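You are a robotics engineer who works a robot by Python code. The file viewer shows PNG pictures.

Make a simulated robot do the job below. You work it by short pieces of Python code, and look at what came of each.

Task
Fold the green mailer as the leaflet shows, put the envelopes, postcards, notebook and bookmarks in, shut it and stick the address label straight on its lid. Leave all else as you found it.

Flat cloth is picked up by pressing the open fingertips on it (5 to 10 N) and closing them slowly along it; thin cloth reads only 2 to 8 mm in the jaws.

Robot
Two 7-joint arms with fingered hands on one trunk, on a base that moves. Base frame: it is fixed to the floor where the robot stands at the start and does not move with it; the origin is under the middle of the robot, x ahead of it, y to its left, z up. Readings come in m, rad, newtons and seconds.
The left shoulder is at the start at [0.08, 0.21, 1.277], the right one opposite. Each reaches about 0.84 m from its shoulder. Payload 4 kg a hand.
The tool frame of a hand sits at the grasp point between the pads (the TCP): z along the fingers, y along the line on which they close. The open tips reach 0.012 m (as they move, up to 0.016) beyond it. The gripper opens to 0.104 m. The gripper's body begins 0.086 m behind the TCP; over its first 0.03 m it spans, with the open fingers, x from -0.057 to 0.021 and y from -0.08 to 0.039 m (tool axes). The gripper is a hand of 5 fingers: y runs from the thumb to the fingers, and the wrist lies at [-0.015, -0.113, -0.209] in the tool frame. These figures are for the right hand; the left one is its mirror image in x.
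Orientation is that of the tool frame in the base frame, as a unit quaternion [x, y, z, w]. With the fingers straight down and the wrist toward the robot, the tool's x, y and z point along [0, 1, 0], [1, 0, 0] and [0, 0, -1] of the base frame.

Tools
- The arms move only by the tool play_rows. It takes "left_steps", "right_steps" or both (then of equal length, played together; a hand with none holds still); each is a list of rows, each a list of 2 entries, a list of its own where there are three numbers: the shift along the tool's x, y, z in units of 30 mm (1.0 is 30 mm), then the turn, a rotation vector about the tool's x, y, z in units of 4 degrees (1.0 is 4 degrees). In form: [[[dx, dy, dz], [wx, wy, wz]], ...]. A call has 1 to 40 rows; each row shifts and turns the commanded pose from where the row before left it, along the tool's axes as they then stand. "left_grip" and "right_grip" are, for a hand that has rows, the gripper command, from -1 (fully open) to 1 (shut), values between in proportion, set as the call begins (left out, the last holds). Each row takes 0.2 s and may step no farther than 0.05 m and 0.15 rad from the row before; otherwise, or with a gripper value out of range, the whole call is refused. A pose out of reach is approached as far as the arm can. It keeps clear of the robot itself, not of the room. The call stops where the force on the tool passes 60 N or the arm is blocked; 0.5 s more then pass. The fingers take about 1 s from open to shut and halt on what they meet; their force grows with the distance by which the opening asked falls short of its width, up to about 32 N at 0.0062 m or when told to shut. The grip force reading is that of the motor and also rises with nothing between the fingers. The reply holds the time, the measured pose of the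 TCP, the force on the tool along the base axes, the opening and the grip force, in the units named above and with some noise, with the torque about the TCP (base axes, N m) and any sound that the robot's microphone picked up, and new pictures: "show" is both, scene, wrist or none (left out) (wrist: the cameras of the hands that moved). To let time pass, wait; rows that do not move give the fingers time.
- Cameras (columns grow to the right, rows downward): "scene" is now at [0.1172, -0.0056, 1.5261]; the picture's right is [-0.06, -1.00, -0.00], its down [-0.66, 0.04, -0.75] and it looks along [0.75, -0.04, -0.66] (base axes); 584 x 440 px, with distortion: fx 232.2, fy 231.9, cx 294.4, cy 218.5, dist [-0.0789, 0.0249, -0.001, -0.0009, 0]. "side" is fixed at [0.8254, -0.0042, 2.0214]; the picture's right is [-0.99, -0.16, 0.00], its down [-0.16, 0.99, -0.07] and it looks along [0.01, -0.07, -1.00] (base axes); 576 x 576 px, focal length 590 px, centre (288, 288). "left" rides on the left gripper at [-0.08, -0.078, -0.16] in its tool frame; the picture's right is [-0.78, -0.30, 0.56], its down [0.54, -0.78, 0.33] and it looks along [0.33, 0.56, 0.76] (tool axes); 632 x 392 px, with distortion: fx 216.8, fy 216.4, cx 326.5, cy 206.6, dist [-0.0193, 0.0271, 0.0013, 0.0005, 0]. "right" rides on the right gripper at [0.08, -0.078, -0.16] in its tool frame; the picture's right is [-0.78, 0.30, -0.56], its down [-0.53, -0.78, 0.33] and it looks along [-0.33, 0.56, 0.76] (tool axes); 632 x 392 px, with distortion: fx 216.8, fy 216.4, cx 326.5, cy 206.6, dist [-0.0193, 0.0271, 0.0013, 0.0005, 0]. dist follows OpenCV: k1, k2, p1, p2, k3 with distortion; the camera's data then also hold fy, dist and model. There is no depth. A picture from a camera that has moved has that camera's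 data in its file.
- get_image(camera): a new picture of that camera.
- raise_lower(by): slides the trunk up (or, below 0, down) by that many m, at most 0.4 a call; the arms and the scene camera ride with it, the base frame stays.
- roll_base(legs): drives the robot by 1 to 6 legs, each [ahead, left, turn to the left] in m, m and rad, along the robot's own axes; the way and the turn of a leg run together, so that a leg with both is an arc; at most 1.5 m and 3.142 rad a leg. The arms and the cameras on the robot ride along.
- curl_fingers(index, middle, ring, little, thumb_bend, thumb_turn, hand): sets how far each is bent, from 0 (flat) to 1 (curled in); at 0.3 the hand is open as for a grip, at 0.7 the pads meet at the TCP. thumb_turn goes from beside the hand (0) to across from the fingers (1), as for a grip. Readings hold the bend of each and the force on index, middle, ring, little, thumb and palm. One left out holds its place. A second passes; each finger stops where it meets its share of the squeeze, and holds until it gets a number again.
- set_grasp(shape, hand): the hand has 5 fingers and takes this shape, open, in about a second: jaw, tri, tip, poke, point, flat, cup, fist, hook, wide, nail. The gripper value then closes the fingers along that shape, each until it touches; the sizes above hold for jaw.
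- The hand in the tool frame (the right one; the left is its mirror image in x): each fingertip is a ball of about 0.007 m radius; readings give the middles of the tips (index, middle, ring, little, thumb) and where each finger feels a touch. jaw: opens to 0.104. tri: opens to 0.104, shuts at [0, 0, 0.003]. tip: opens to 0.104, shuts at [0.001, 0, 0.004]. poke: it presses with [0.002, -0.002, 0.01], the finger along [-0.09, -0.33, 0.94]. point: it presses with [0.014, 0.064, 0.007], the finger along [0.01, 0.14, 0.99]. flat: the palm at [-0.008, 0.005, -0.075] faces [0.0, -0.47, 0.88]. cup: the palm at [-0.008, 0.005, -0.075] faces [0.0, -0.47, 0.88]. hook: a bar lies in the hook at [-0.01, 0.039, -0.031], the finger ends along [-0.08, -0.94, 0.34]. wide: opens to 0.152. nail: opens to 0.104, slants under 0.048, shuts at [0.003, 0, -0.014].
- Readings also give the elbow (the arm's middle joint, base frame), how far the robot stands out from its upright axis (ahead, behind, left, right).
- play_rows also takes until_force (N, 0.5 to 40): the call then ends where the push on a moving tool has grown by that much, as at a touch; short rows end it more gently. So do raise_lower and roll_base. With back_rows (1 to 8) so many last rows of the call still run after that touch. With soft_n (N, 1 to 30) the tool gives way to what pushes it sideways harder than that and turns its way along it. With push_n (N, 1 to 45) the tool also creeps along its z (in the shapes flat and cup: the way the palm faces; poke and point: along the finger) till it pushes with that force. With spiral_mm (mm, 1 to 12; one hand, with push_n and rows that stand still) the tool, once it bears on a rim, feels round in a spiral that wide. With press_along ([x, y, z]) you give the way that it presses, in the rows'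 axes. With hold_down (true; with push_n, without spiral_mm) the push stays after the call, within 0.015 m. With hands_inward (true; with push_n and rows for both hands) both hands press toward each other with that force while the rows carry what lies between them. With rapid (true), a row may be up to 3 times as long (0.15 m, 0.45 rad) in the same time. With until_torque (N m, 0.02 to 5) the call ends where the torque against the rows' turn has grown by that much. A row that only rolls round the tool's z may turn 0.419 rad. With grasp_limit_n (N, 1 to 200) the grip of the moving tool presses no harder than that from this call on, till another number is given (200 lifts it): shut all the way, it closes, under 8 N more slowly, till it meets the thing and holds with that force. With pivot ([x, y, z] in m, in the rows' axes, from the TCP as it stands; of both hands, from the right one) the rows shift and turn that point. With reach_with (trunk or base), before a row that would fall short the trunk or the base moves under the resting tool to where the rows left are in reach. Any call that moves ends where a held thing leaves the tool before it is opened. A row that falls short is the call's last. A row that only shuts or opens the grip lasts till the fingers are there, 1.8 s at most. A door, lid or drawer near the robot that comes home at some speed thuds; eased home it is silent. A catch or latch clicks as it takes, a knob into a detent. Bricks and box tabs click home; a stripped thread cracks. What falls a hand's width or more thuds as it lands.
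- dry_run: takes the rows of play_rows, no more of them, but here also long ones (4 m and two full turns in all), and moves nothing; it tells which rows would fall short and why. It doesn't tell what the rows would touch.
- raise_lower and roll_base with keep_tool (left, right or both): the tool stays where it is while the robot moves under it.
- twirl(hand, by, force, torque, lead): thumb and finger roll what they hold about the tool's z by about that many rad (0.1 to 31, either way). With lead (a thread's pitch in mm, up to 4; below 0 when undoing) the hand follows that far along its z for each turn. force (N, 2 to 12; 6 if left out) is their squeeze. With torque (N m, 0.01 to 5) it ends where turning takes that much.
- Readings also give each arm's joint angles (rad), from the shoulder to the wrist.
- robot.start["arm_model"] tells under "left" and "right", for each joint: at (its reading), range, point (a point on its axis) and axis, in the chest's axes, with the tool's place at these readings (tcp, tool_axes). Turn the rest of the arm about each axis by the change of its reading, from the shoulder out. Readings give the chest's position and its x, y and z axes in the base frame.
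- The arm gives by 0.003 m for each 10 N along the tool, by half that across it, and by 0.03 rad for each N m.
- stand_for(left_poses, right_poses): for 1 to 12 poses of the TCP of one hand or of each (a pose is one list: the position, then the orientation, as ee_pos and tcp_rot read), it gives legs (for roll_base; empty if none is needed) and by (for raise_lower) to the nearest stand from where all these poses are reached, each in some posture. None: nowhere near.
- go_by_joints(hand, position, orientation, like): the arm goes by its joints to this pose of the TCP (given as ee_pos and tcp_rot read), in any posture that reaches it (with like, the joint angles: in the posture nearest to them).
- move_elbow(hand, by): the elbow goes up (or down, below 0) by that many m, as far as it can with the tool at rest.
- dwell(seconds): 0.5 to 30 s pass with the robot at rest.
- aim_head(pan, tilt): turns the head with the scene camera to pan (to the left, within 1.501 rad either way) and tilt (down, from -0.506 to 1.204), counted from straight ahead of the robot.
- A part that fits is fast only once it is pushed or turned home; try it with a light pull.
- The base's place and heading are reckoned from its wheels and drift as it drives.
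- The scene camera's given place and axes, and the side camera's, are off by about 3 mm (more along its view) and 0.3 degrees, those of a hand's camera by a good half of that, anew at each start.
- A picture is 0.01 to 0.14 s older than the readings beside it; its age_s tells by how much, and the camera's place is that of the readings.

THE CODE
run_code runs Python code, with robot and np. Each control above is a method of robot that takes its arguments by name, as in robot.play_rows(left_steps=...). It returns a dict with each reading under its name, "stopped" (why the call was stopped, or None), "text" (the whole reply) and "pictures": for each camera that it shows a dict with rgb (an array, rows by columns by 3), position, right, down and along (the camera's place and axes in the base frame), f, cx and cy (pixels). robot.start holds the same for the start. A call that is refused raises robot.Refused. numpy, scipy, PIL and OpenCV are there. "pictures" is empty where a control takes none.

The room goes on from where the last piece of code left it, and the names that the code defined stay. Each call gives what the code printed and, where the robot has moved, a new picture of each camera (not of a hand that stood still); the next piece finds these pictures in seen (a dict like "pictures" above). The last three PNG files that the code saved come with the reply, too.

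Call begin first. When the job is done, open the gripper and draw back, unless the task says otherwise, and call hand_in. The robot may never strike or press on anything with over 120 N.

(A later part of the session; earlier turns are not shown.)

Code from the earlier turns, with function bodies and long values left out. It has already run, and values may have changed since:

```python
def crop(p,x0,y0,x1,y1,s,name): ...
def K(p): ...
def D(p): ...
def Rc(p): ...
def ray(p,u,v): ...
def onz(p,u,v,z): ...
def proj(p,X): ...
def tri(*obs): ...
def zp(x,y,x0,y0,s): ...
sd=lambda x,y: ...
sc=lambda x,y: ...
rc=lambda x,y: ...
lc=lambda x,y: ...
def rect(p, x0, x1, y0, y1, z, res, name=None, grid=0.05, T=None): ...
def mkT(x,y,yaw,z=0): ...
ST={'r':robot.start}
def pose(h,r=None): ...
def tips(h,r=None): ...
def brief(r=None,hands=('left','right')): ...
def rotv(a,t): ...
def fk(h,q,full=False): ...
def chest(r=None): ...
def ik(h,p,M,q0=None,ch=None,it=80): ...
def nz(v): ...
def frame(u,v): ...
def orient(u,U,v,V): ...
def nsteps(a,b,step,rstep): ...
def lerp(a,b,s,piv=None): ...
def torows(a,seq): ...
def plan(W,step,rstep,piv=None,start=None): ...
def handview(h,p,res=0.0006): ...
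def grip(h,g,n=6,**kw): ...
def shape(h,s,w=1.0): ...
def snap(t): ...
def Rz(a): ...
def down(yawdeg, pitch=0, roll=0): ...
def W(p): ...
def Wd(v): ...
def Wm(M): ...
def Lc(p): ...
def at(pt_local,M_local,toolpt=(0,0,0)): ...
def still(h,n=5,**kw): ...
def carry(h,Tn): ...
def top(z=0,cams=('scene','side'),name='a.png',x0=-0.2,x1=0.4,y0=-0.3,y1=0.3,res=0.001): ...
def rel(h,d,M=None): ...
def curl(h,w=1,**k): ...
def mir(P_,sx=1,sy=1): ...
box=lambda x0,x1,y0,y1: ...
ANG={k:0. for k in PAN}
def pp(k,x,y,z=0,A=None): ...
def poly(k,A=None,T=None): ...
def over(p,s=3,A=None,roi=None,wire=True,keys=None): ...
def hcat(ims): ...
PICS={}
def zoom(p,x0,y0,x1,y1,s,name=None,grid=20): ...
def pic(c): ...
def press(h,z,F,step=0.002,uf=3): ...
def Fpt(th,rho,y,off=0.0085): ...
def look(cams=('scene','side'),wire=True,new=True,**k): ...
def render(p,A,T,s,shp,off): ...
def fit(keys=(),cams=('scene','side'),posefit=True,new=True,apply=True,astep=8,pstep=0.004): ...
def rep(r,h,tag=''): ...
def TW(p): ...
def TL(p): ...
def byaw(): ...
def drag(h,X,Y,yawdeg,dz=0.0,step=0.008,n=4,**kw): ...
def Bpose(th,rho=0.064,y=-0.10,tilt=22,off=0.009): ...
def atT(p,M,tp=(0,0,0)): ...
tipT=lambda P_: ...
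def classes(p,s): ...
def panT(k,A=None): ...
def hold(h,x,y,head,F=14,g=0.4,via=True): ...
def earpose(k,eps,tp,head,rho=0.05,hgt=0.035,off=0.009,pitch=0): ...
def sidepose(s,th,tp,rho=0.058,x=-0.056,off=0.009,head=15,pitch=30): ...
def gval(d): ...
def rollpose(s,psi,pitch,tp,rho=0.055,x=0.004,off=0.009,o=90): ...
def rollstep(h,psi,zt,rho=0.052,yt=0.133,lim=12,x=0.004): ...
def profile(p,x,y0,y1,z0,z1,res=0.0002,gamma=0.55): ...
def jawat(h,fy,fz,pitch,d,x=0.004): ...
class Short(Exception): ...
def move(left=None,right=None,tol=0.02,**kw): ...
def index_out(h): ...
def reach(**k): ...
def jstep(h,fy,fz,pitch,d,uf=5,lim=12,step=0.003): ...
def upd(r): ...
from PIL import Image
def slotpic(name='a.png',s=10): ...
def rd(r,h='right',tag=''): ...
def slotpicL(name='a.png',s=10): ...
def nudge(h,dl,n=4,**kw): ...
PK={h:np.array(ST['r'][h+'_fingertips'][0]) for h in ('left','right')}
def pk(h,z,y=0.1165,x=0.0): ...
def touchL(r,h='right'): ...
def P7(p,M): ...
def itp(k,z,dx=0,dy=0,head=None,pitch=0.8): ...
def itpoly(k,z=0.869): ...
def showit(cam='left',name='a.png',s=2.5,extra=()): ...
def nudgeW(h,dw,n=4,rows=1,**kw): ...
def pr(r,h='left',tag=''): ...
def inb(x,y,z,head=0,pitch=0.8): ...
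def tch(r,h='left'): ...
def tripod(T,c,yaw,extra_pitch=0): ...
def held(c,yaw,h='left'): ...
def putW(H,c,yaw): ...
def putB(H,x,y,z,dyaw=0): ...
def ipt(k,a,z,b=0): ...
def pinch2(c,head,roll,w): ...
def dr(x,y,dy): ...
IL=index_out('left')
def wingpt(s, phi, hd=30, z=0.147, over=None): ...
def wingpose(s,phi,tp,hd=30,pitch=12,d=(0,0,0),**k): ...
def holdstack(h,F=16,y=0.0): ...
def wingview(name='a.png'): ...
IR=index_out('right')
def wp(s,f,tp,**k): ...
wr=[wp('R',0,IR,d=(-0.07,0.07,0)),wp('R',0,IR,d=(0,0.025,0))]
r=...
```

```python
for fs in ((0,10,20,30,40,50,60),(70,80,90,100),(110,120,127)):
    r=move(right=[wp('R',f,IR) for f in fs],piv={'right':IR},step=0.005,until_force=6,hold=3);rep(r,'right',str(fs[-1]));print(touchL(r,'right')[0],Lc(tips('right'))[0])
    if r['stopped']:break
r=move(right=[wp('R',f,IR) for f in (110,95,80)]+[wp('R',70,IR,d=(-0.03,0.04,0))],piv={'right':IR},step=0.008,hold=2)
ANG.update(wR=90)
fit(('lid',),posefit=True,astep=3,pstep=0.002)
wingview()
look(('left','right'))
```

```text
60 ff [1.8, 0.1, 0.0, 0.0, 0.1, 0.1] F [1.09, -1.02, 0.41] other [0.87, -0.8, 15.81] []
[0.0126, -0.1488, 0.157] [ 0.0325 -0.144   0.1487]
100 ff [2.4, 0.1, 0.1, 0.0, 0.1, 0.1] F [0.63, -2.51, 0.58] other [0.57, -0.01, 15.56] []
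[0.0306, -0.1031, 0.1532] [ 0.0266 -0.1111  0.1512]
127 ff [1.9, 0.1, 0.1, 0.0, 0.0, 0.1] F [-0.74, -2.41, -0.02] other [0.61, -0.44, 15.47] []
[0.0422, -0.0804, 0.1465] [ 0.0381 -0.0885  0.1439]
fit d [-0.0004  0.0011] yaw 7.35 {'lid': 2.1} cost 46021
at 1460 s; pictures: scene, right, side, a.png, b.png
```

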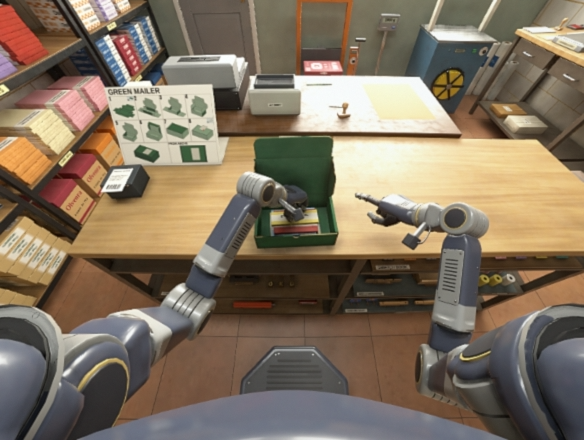

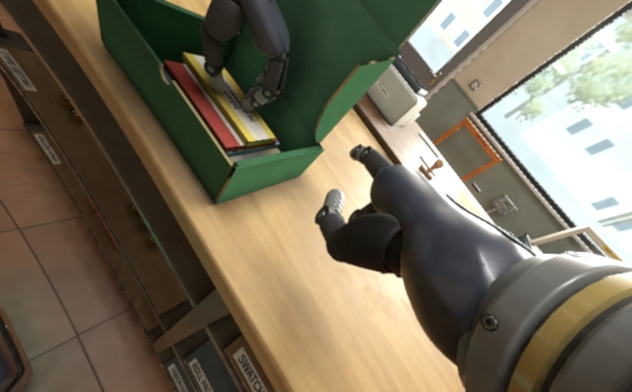

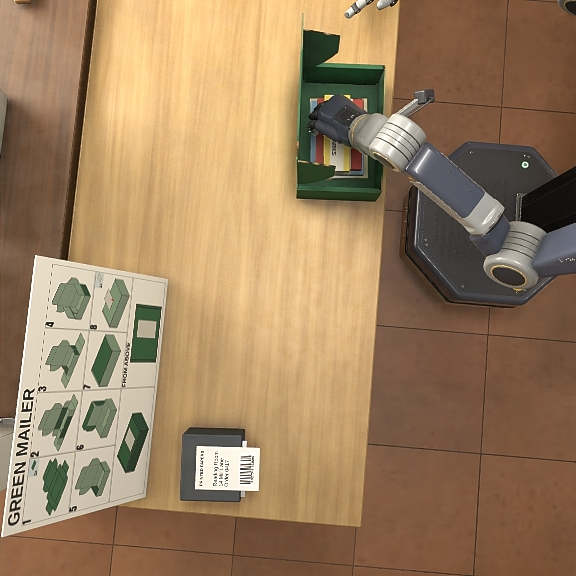

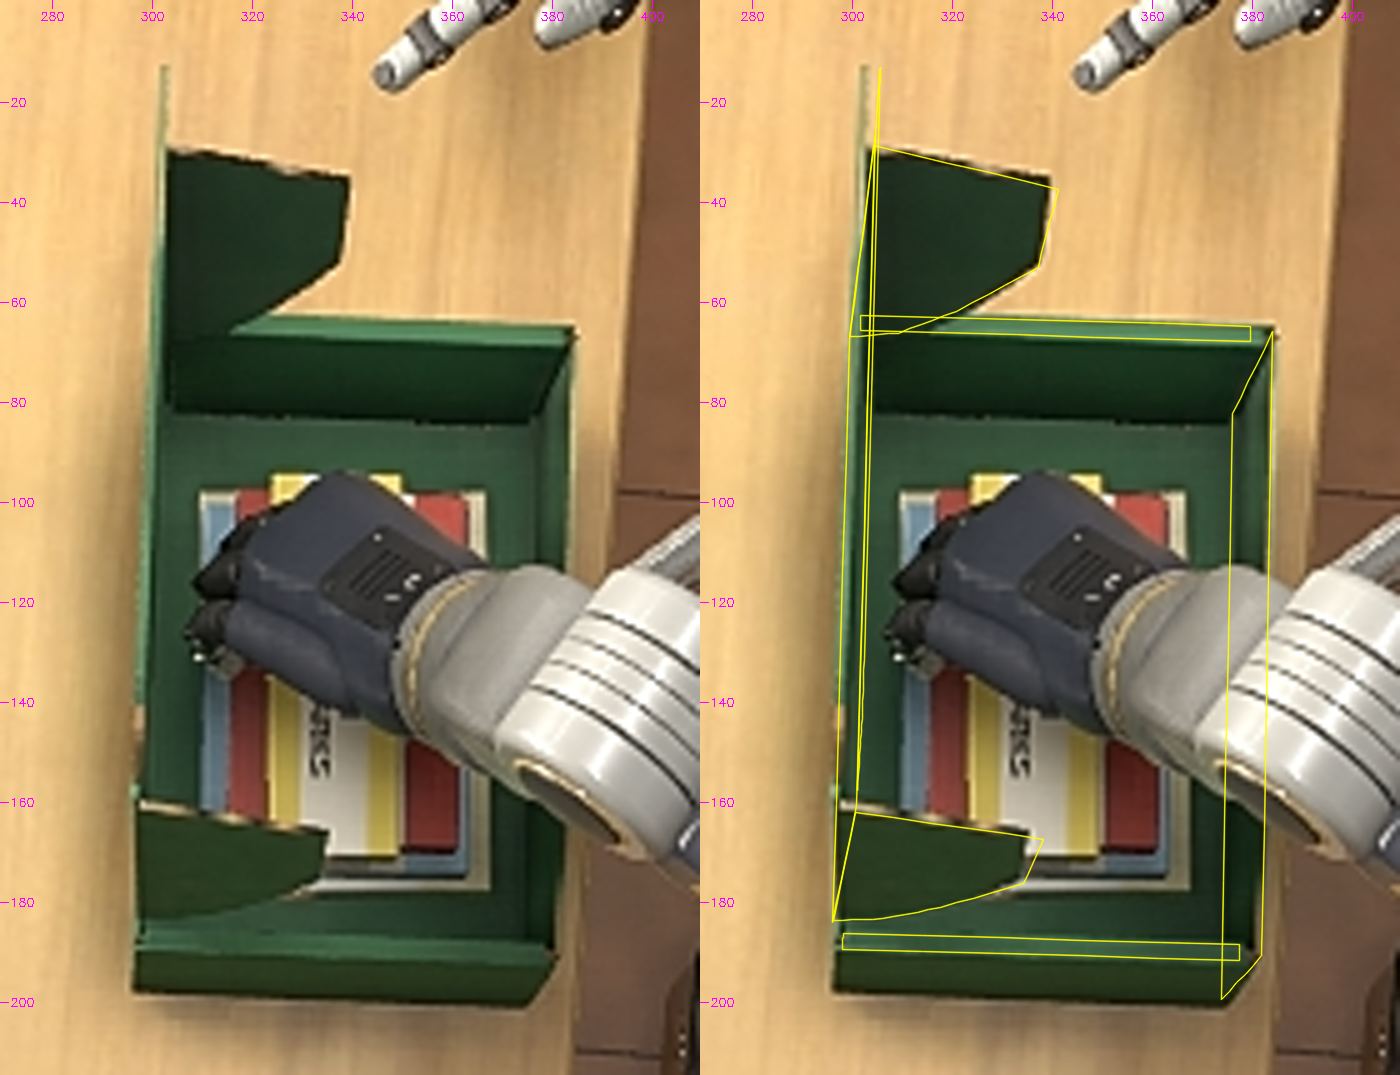

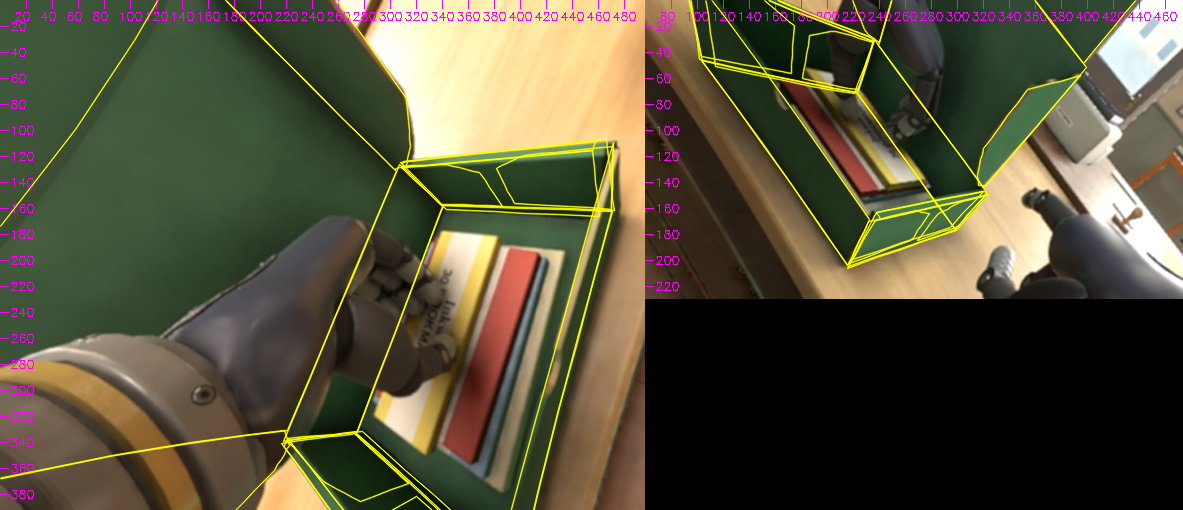

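```python
r=move(left=[rel('left',[0,0,0.035]),at([-0.04,0.015,0.125],down(-45)),at([-0.10,0.12,0.16],down(-40,5)),at([-0.08,0.25,0.22],down(-35,15))],step=0.018)
shape('left','poke',1.0);PK['left']=np.array(ST['r']['left_fingertips'][0]);print(PK['left'])
ANG.update(lid=1.0,tuck=0)
fit(('lid','tuck'),posefit=True,astep=2,pstep=0.002)
def tuckpose(th,lid,rho=0.05,off=0.009,y=0.0,head=-30,pitch=22,tp=None):
    return at(pp('tuck',0.304+rho,y,-off,{'tuck':th,'lid':lid}),down(head,pitch),PK['left'] if tp is None else tp)
def suppose(dx=0.0,lid=2): return at(pp('lid',0.152+0.124,0.0,0.0085,{'lid':lid})+[dx,0,0],down(12,28),IR)
tl=[at([0.03,0.10,0.33],down(-30,22),PK['left']),at([0.11,0.0,0.32],down(-30,22),PK['left']),tuckpose(0,1,off=0.022)]
for th in (0,30,60,97): print(th,pp('tuck',0.354,0,-0.009,{'tuck':th,'lid':2}))
r=move(left=tl+[tuckpose(t,2) for t in (0,30,60,97)],piv={'left':PK['left']},dry=True)
r=move(right=[at([-0.11,-0.10,0.2],down(20,28),IR),suppose(-0.10),suppose()],piv={'right':IR},dry=True)
look(('scene','side'))
```

```text
err left [ 0.0008  0.0034 -0.0057] 0.021
[-0.0017  0.0008  0.0034]
fit d [-0.     -0.0002] yaw 7.57 {'lid': 2.0, 'tuck': -2.5} cost 52983
0 [0.0799 0.     0.2762]
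30 [0.0538 0.     0.2731]
60 [0.0328 0.     0.2573]
97 [0.0219 0.     0.227 ]
every row is in reach
left fingertips at the last pose, as now bent (base frame): [[0.811, -0.399, 1.088], [0.794, -0.38, 1.133], [0.794, -0.363, 1.139], [0.795, -0.35, 1.144], [0.791, -0.395, 1.128]]
every row is in reach
right fingertips at the last pose, as now bent (base frame): [[0.851, -0.391, 1.057], [0.759, -0.447, 1.038], [0.759, -0.463, 1.042], [0.761, -0.475, 1.045], [0.794, -0.405, 1.028]]
at 1467 s; pictures: scene, left, side, a.png
```

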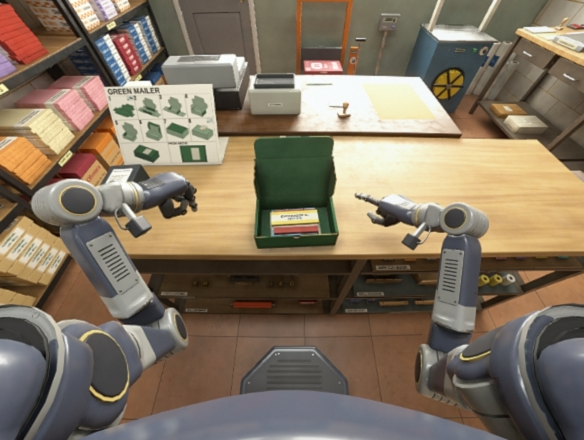

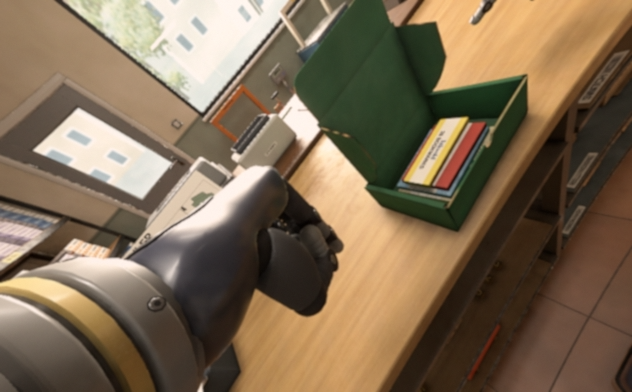

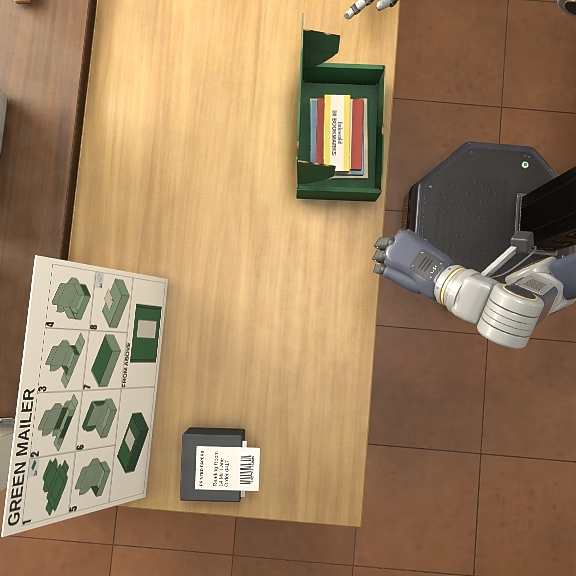

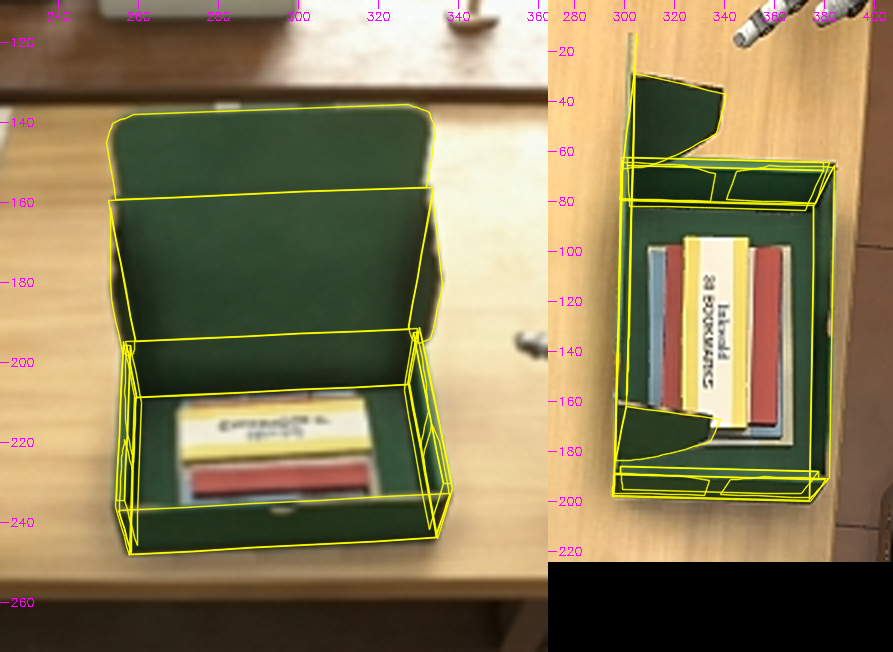

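```python
r=move(left=[at([-0.05,0.19,0.32],down(-30,22),PK['left'])]+tl,piv={'left':PK['left']},hold=1)
r=move(right=[at([-0.09,-0.14,0.19],down(20,25),IR),suppose(-0.13),suppose(-0.02)],piv={'right':IR},step=0.02)
r=move(right=suppose(0.002,lid=2),piv={'right':IR},step=0.003,until_force=2,hold=3);rep(r,'right');print(Lc(tips('right'))[0])
for ths in ((0,10,20),(30,40)):
    r=move(left=[tuckpose(t,3) for t in ths],piv={'left':PK['left']},step=0.004,until_force=7,hold=3);rep(r,'left',str(ths[-1]));print(touchL(r,'left')[0],Lc(tips('left'))[0],Lc(tips('right'))[0],r['right_finger forces'])
    if r['stopped']:break
ANG.update(tuck=38,lid=3)
fit(('lid','tuck'),posefit=True,astep=4,pstep=0.002)
look(('scene','side','left','right'))
```

```text
err left [ 0.001  -0.0033 -0.0008] 0.007
  err right [-0.0008 -0.0013 -0.0034] 0.006
 ff [0.0, 0.1, 0.1, 0.0, 0.1, 0.0] F [0.44, 0.04, -0.2] other [0.06, -0.02, -0.41] []
[ 0.0672 -0.0017  0.1933]
  err left [ 0.0016 -0.0011 -0.0026] 0.007
20 ff [3.0, 0.0, 0.0, 0.0, 0.0, 0.0] F [2.89, 0.11, -0.4] other [-4.08, -0.41, 0.91] []
[0.0536, -0.0014, 0.2713] [ 0.0602 -0.0017  0.273 ] [ 0.0647 -0.0029  0.1896] [4.0, 0.1, 0.0, 0.1, 0.0, 0.0]
40 ff [3.4, 0.0, 0.0, 0.1, 0.1, 0.1] F [4.83, -0.08, 0.46] other [-4.93, -0.57, -1.15] []
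[0.0365, -0.0017, 0.2662] [ 0.0407 -0.0007  0.269 ] [ 0.0629 -0.0003  0.186 ] [4.4, 0.1, 0.1, 0.0, 0.1, 0.1]
fit d [ 0.0259 -0.0024] yaw 9.0 {'lid': 12.0, 'tuck': 33.0} cost 33757
at 1486 s; pictures: scene, right, left, side, a.png, b.png
```

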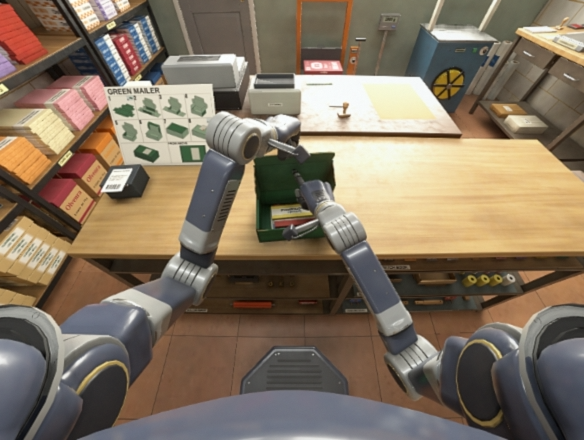

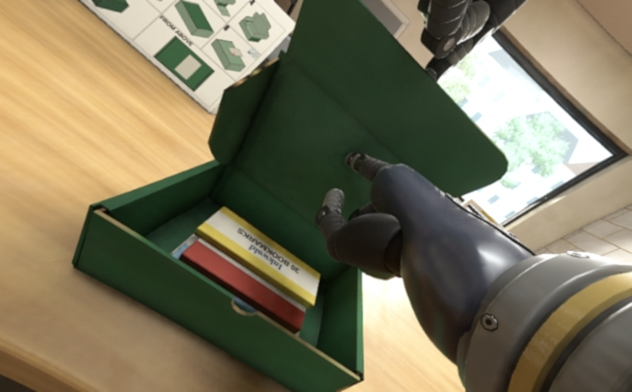

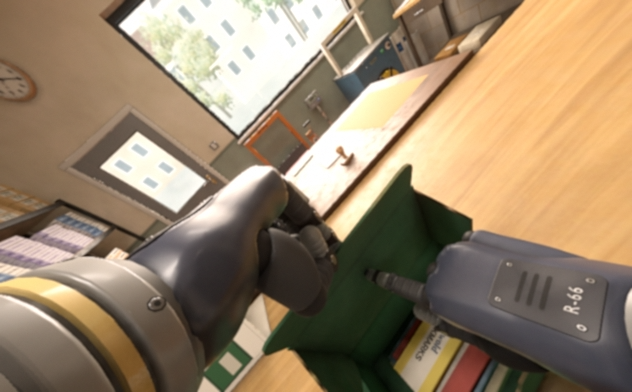

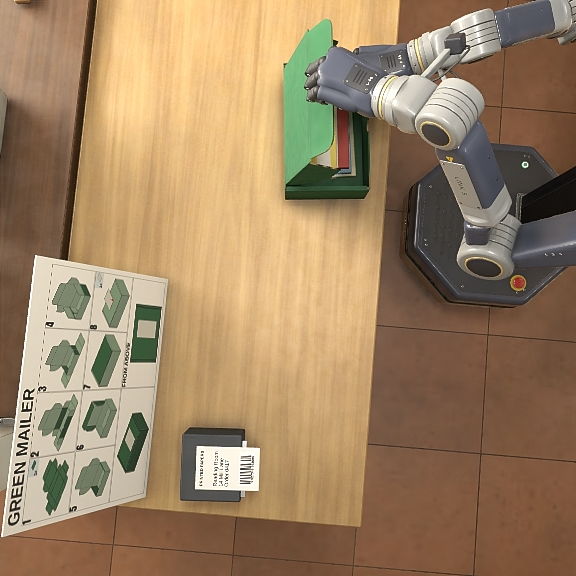

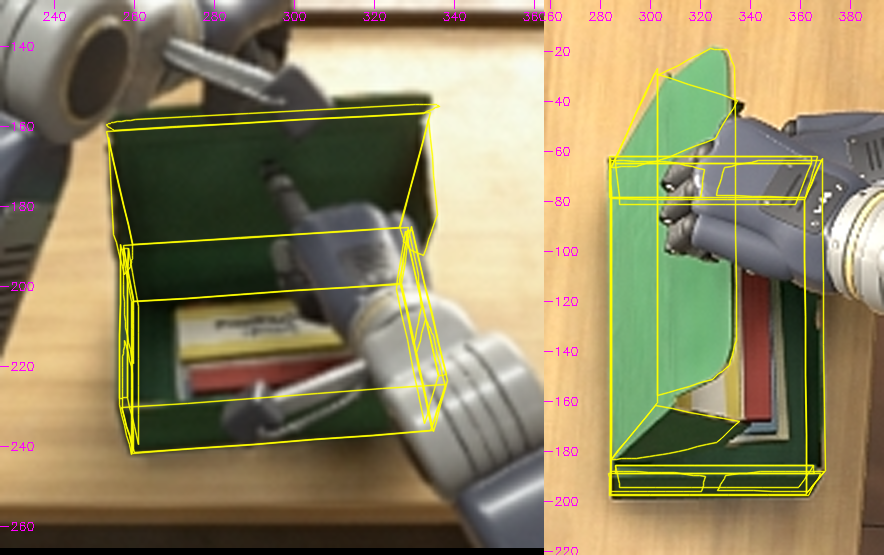

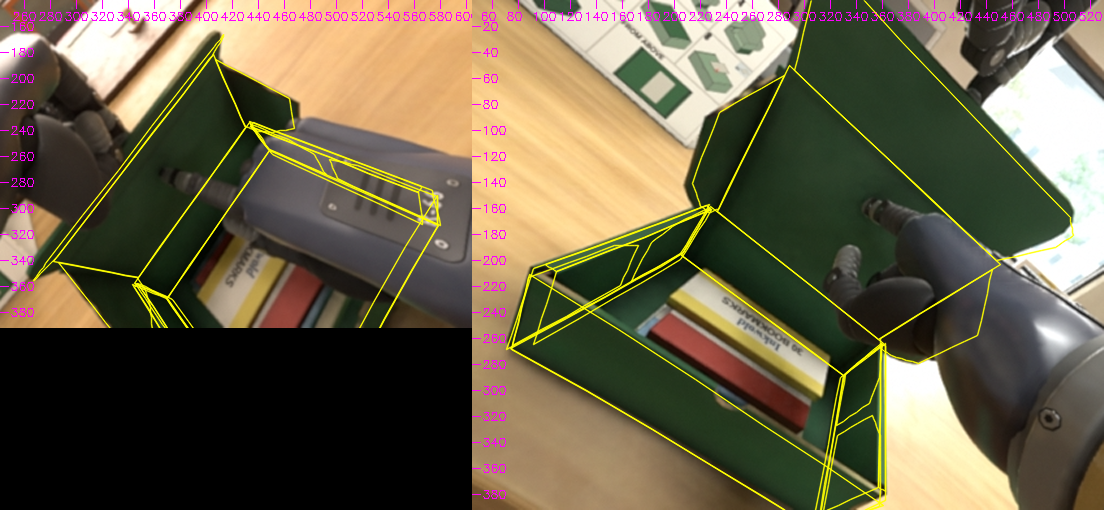

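```python
ANG.update(tuck=30)
for ths in ((40,50),(60,70)):
    r=move(left=[tuckpose(t,12,rho=0.051) for t in ths],piv={'left':PK['left']},step=0.004,until_force=6,hold=3);rep(r,'left',str(ths[-1]));print(touchL(r,'left')[0],Lc(tips('left'))[0],Lc(tips('right'))[0],r['right_finger forces'])
    if r['stopped']:break
ANG.update(tuck=66)
fit(('lid','tuck'),posefit=True,astep=4,pstep=0.003)
look(('scene','side','left','right'))
```

```text
err left [0.0001 0.0018 0.0033] 0.01
50 ff [5.1, 0.0, 0.1, 0.1, 0.0, 0.1] F [2.56, 0.94, 5.18] other [-5.94, -0.62, -0.49] []
[0.002, 0.002, 0.2539] [0.005  0.002  0.2577] [0.0358 0.0006 0.1848] [5.5, 0.0, 0.0, 0.0, 0.0, 0.0]
70 ff [5.2, 0.0, 0.0, 0.1, 0.0, 0.0] F [1.04, 0.37, 5.05] other [-4.01, 0.0, -0.54] []
[-0.0039, -0.0038, 0.2333] [-0.0065  0.0005  0.2399] [0.0366 0.0001 0.1857] [4.1, 0.0, 0.0, 0.0, 0.0, 0.1]
fit d [0. 0.] yaw 9.43 {'lid': 16.5, 'tuck': 68.5} cost 25908
at 1491 s; pictures: scene, left, side, a.png, b.png
```

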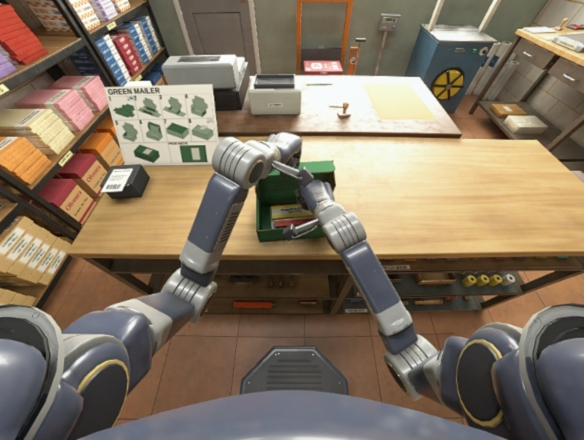

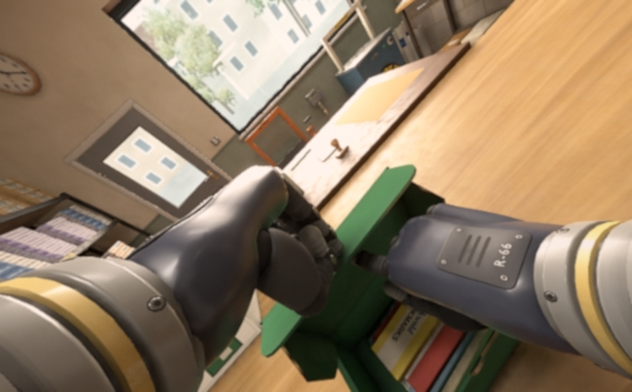

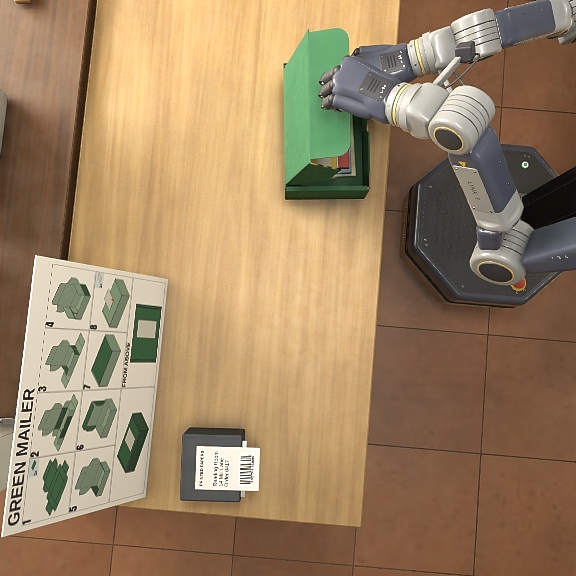

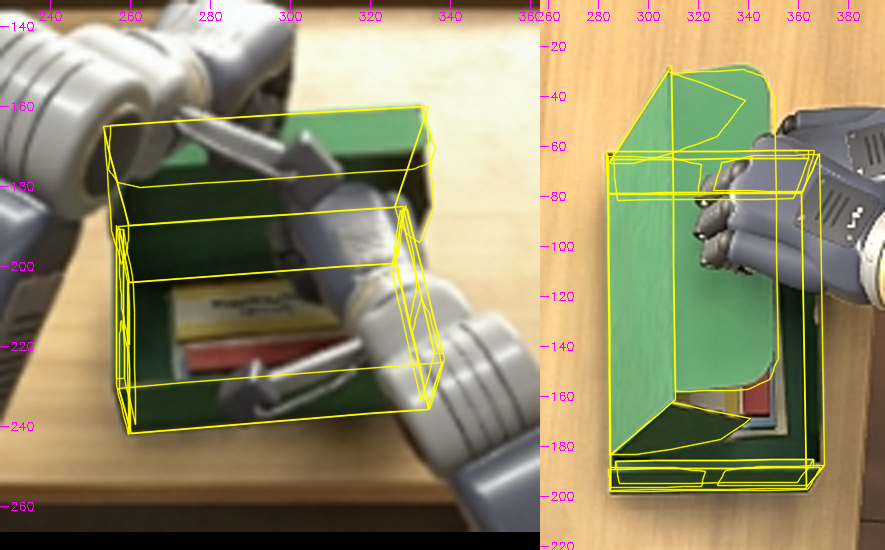

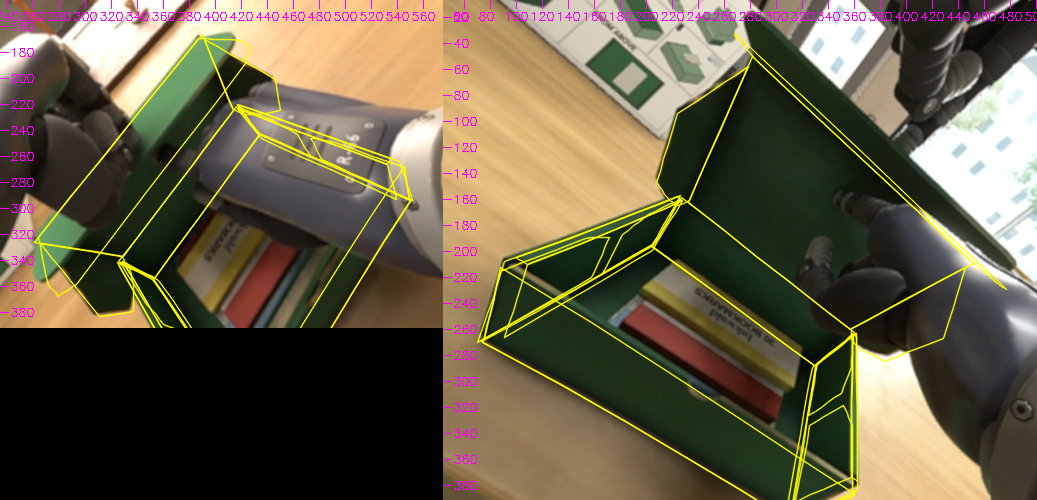

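```python
def tuckang(r,lid):
    t=np.array(Lc(tips('left'))[0]);Hh=pp('lid',0.304,0,0,{'lid':lid});v=t-Hh
    rr=np.hypot(v[0],v[2]);return np.degrees(np.arctan2(-v[0],v[2])+np.arcsin(0.008/rr))-lid,rr
print(tuckang(r,16.5))
r=nudge('right',[0,0,-0.006],n=2)
for ths in ((62,70,76),(82,88)):
    r=move(left=[tuckpose(t,16,rho=0.05) for t in ths],piv={'left':PK['left']},step=0.004,until_force=5,hold=3);rep(r,'left',str(ths[-1]));print(touchL(r,'left')[0],Lc(tips('left'))[0],Lc(tips('right'))[0],r['right_finger forces'],touchL(r,'right')[0],tuckang(r,16.5))
    if r['stopped']:break
ANG.update(tuck=85,lid=17)
look(('scene','side','left','right'))
```

```text
(np.float64(57.56364132944701), np.float64(0.04595478662585134))
76 ff [3.6, 0.0, 0.0, 0.1, 0.1, 0.0] F [0.92, 0.99, 4.08] other [-3.31, -0.42, -0.8] []
[-0.0165, -0.0013, 0.2201] [-0.0204  0.0033  0.2266] [ 0.0379 -0.0006  0.1847] [3.1, 0.0, 0.0, 0.0, 0.0, 0.0] [0.0462, -0.0031, 0.1885] (np.float64(74.70174796825299), np.float64(0.05562882446714041))
88 ff [5.2, 0.0, 0.1, 0.1, 0.0, 0.0] F [1.2, 0.63, 5.87] other [-2.81, -0.24, -3.36] []
[-0.0221, -0.0013, 0.2124] [-0.0236  0.0027  0.218 ] [0.0375 0.0018 0.184 ] [3.7, 0.0, 0.0, 0.0, 0.1, 0.1] [-0.0253, -0.0125, 0.207] (np.float64(83.09824766035271), np.float64(0.05849518139108993))
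at 1496 s; pictures: scene, right, left, side, a.png, b.png
```

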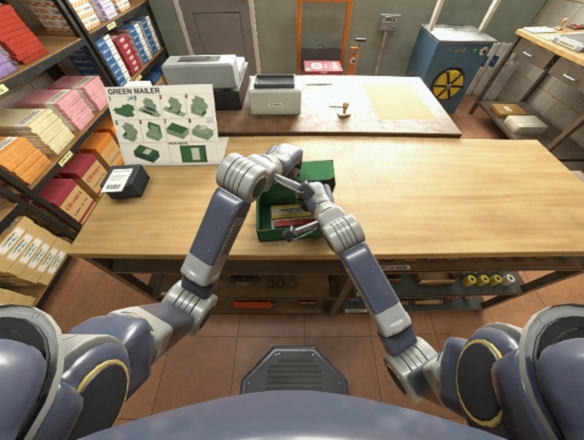

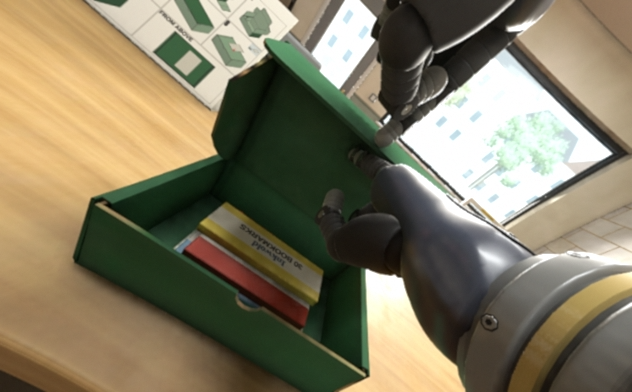

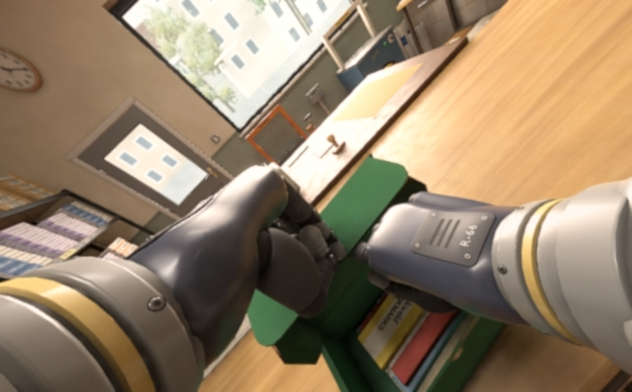

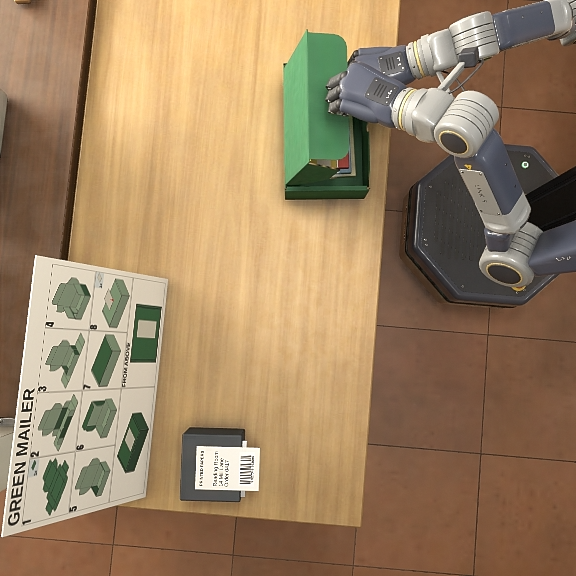

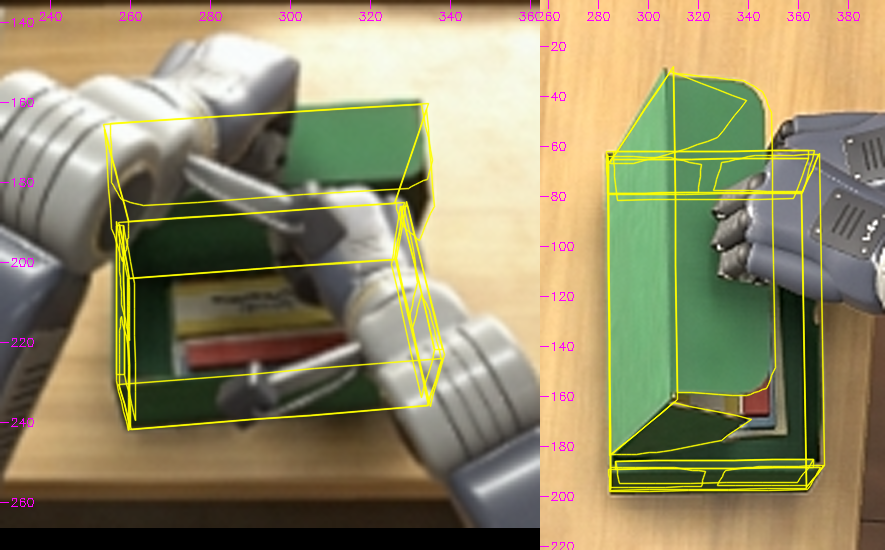

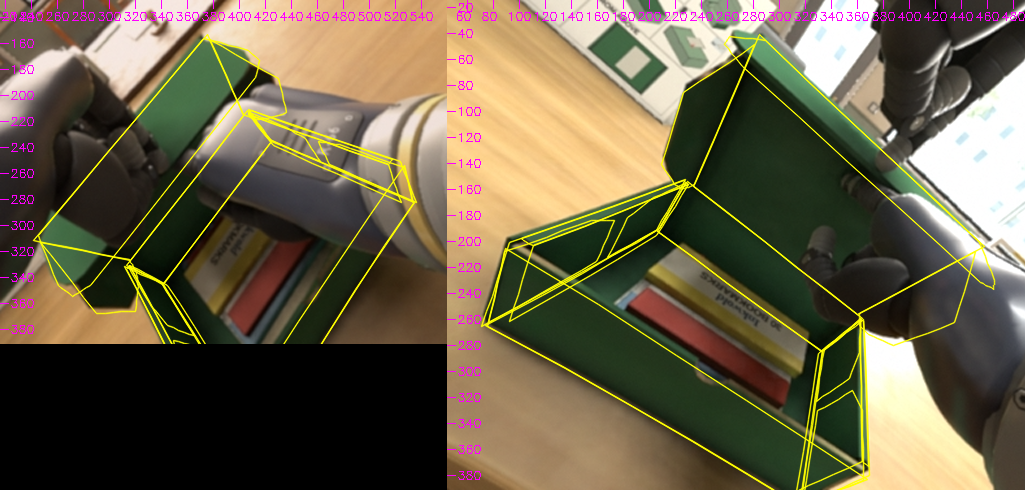

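```python
r=move(left=[tuckpose(t,15,rho=0.05) for t in (75,60,45)]+[tuckpose(40,12,off=0.035)],piv={'left':PK['left']},step=0.008)
r=move(right=[at([-0.06,-0.01,0.18],down(12,28),IR),at([-0.13,-0.12,0.18],down(25,28),IR)],piv={'right':IR},step=0.015)
r=move(left=[at([-0.02,0.12,0.31],down(-35,22),PK['left']),at([-0.04,0.26,0.20],down(-50,15),PK['left'])],piv={'left':PK['left']})
shape('right','poke',1.0);PK['right']=np.array(ST['r']['right_fingertips'][0]);print(PK['right'])
shape('left','jaw',0.5)
ANG.update(tuck=56,lid=6)
fit(('lid','tuck'),posefit=True,astep=4,pstep=0.002)
look(('scene','side','left','right'))
```

```text
err left [ 0.0026 -0.0007 -0.0046] 0.01
[0.0018 0.     0.0026]
fit d [0.0012 0.0008] yaw 9.29 {'lid': 7.0, 'tuck': 56.0} cost 39395
at 1513 s; pictures: scene, right, left, side, a.png, b.png
```

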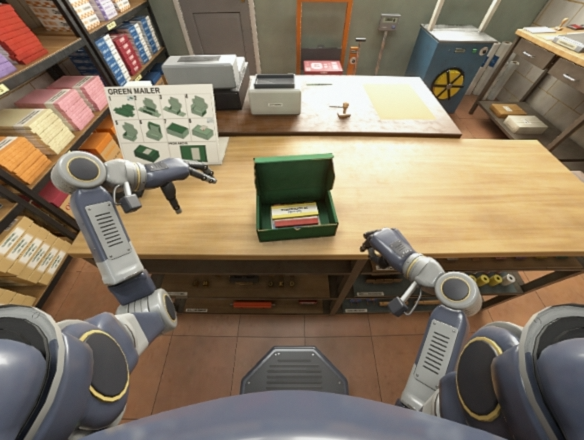

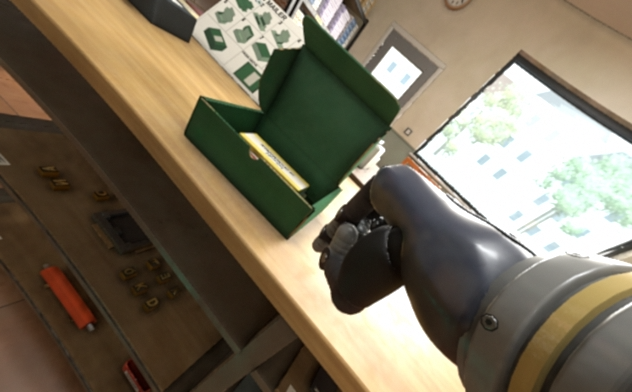

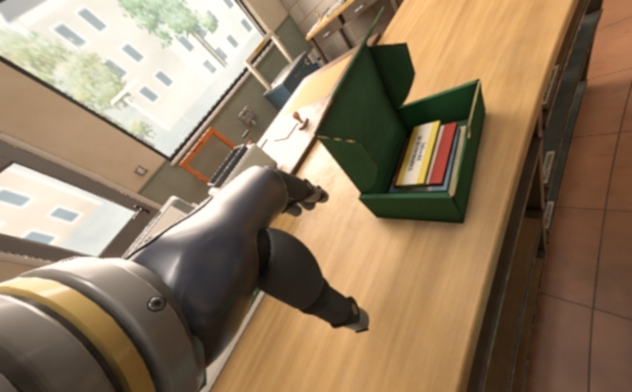

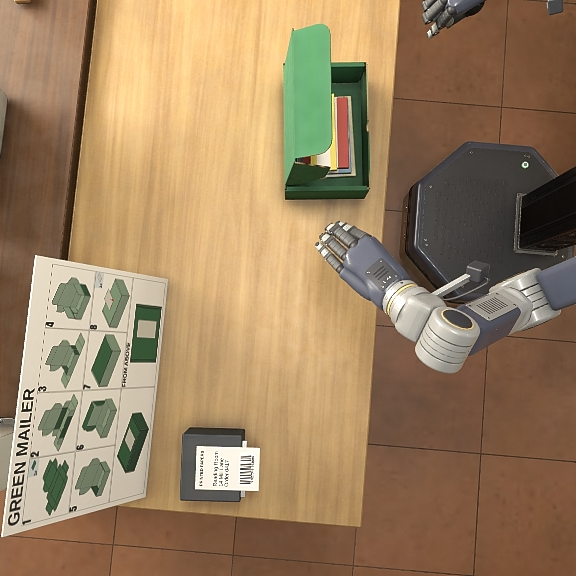

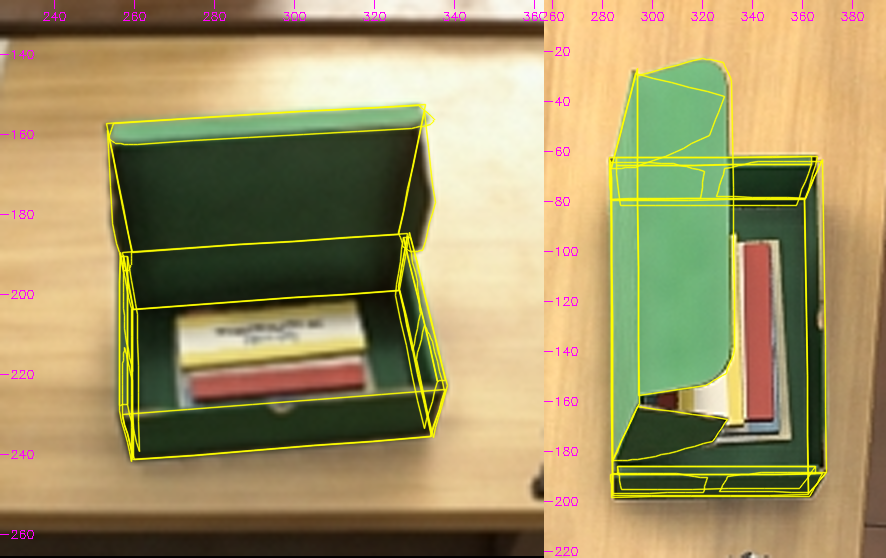

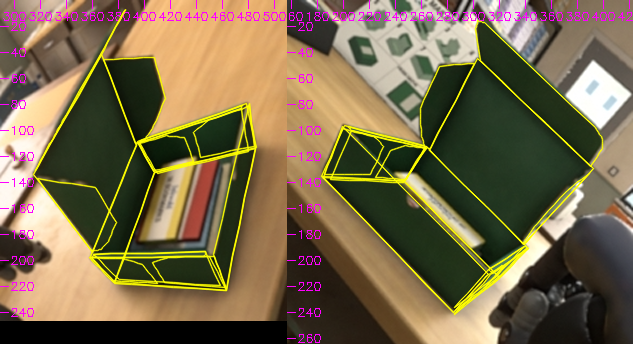

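```python
r=upd(robot.roll_base(legs=[[0.06,0.0,0.0]]));brief()
fit(('lid','tuck'),posefit=True,astep=2,pstep=0.002)
def closepose(l,th,rho=None,off=0.008,y=-0.0,head=30,pitch=None):
    tot=l+th
    if rho is None: rho=np.interp(tot,[63,170],[0.054,0.046])
    if pitch is None: pitch=np.interp(tot,[63,112,165],[25,32,56])
    return at(pp('tuck',0.304+rho,y,-off,{'tuck':th,'lid':l}),down(head,pitch),PK['right'])
path=[(7,56),(15,62),(25,68),(32,70),(40,72),(50,82),(58,94),(62,102),(66,103),(70,103)]
w0=[at([-0.09,-0.12,0.26],down(30,25),PK['right']),at([0.0,0.0,0.29],down(30,25),PK['right']),closepose(7,56,off=0.018)]
r=move(right=w0+[closepose(*a) for a in path],piv={'right':PK['right']},dry=True)
def back(dx=0.0,z=0.04,y=0.02): return at([0.0793+0.013+dx,y,z],down(-90,0,4))
r=move(left=[at([0.06,0.22,0.16],down(-75)),back(0.02,0.10,0.12),back(0.02),back()],dry=True)
look(('scene','side','left','right'))
```

```text
t 1517.0 stopped: None base [0.3155, -0.4266, 0.065] chest z 1.276
  left pos [0.7942, -0.1403, 1.0682] F [0.6, 0.6, -0.7] ff [0.0, 0.0, 0.0, 0.0, 0.0, 0.0] w 0.0971 q [0.6, 0.606, -0.138, 1.738, 0.958, -1.789, -0.756]
  right pos [0.7122, -0.5818, 0.9751] F [0.4, -0.7, -0.1] ff [0.1, 0.1, 0.1, 0.1, 0.0, 0.0] w 0.0002 q [0.407, -0.325, 0.105, 2.197, 0.995, -1.239, -1.042]
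fit d [0. 0.] yaw 9.43 {'lid': 7.0, 'tuck': 50.0} cost 39839
every row is in reach
right fingertips at the last pose, as now bent (base frame): [[0.738, -0.408, 0.944], [0.711, -0.446, 0.968], [0.715, -0.463, 0.97], [0.718, -0.477, 0.973], [0.706, -0.431, 0.966]]
every row is in reach
left fingertips at the last pose, as now bent (base frame): [[0.905, -0.418, 0.897], [0.922, -0.418, 0.897], [0.937, -0.415, 0.902], [0.952, -0.411, 0.922], [0.892, -0.302, 0.899]]
at 1520 s; pictures: scene, right, left, side, a.png, b.png
```

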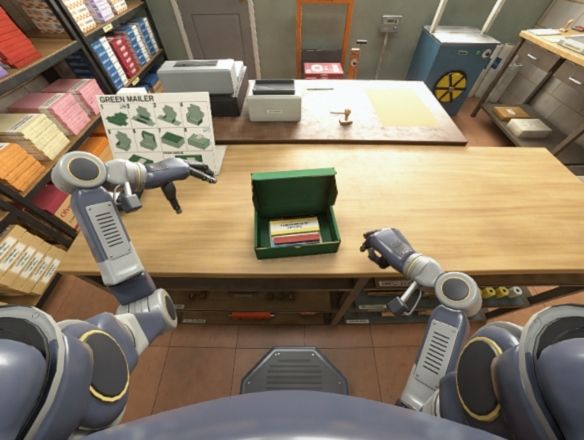

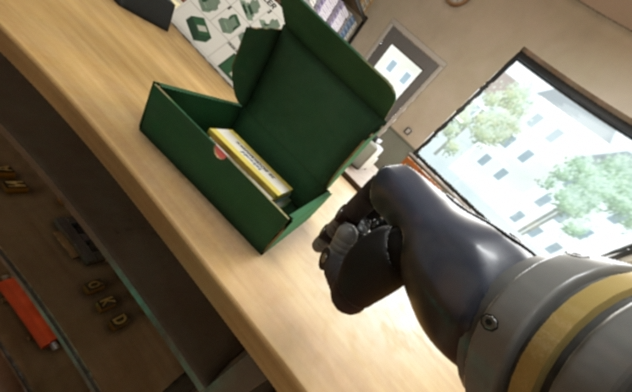

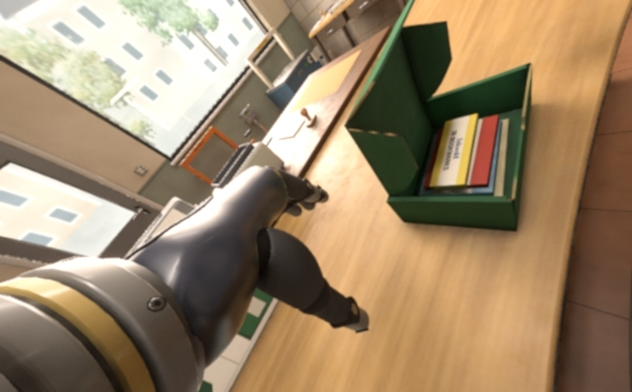

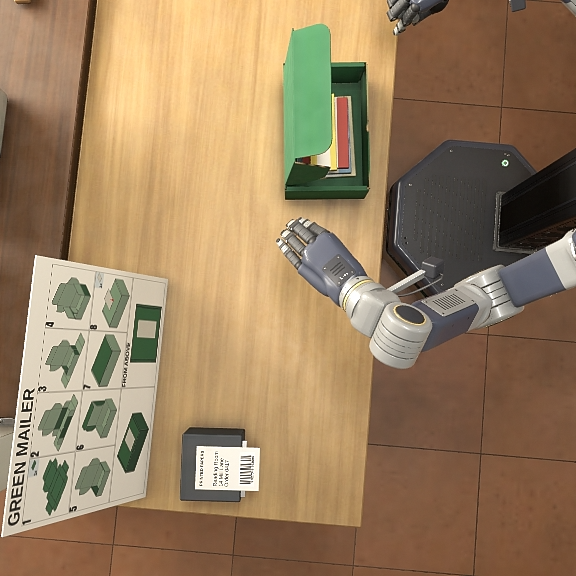

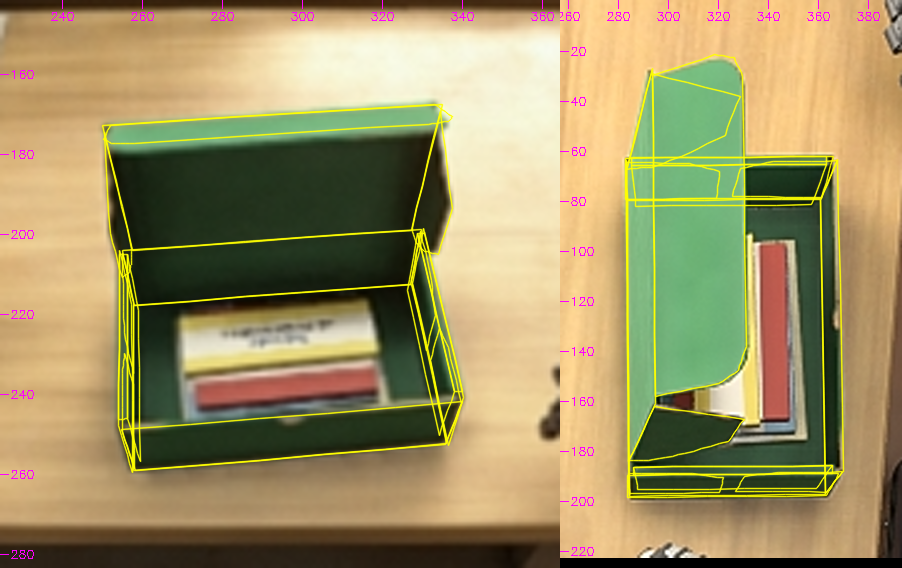

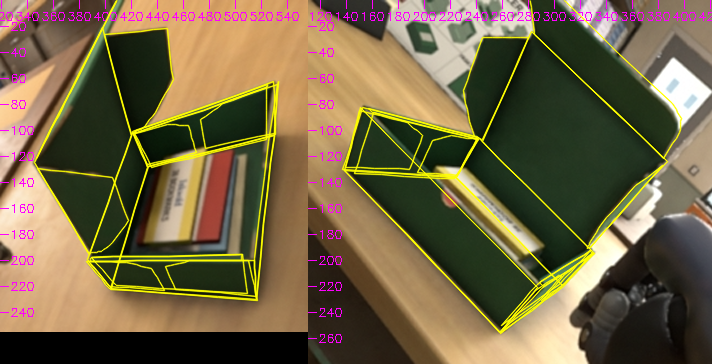

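```python
ANG.update(tuck=56)
r=move(right=w0,piv={'right':PK['right']},hold=1)
for sub in (path[0:3],path[3:5]):
    r=move(right=[closepose(*a) for a in sub],piv={'right':PK['right']},step=0.005,until_force=4,hold=3);rep(r,'right',str(sub[-1]));print(touchL(r,'right')[0],Lc(tips('right'))[0])
    ANG.update(lid=sub[-1][0],tuck=sub[-1][1])
    if r['stopped']:break
look(('scene','side','left','right'))
p=PICS['left'];Image.fromarray(hcat([over(p,3,roi=(330,0,600,240),wire=False),over(p,3,roi=(330,0,600,240))])).save('c.png')
```

```text
(25, 68) ff [1.9, 0.0, 0.1, 0.0, 0.1, 0.0] F [0.04, -0.86, 2.09] other [0.1, -0.15, -0.06] []
[-0.0379, 0.0005, 0.2113] [-0.0375 -0.0001  0.216 ]
(40, 72) ff [2.1, 0.0, 0.1, 0.1, 0.0, 0.0] F [-0.35, -1.09, 2.46] other [-0.17, 0.19, 0.16] []
[-0.0627, -0.0006, 0.1754] [-0.0703  0.0016  0.1803]
at 1534 s; pictures: scene, right, side, a.png, b.png, c.png
```

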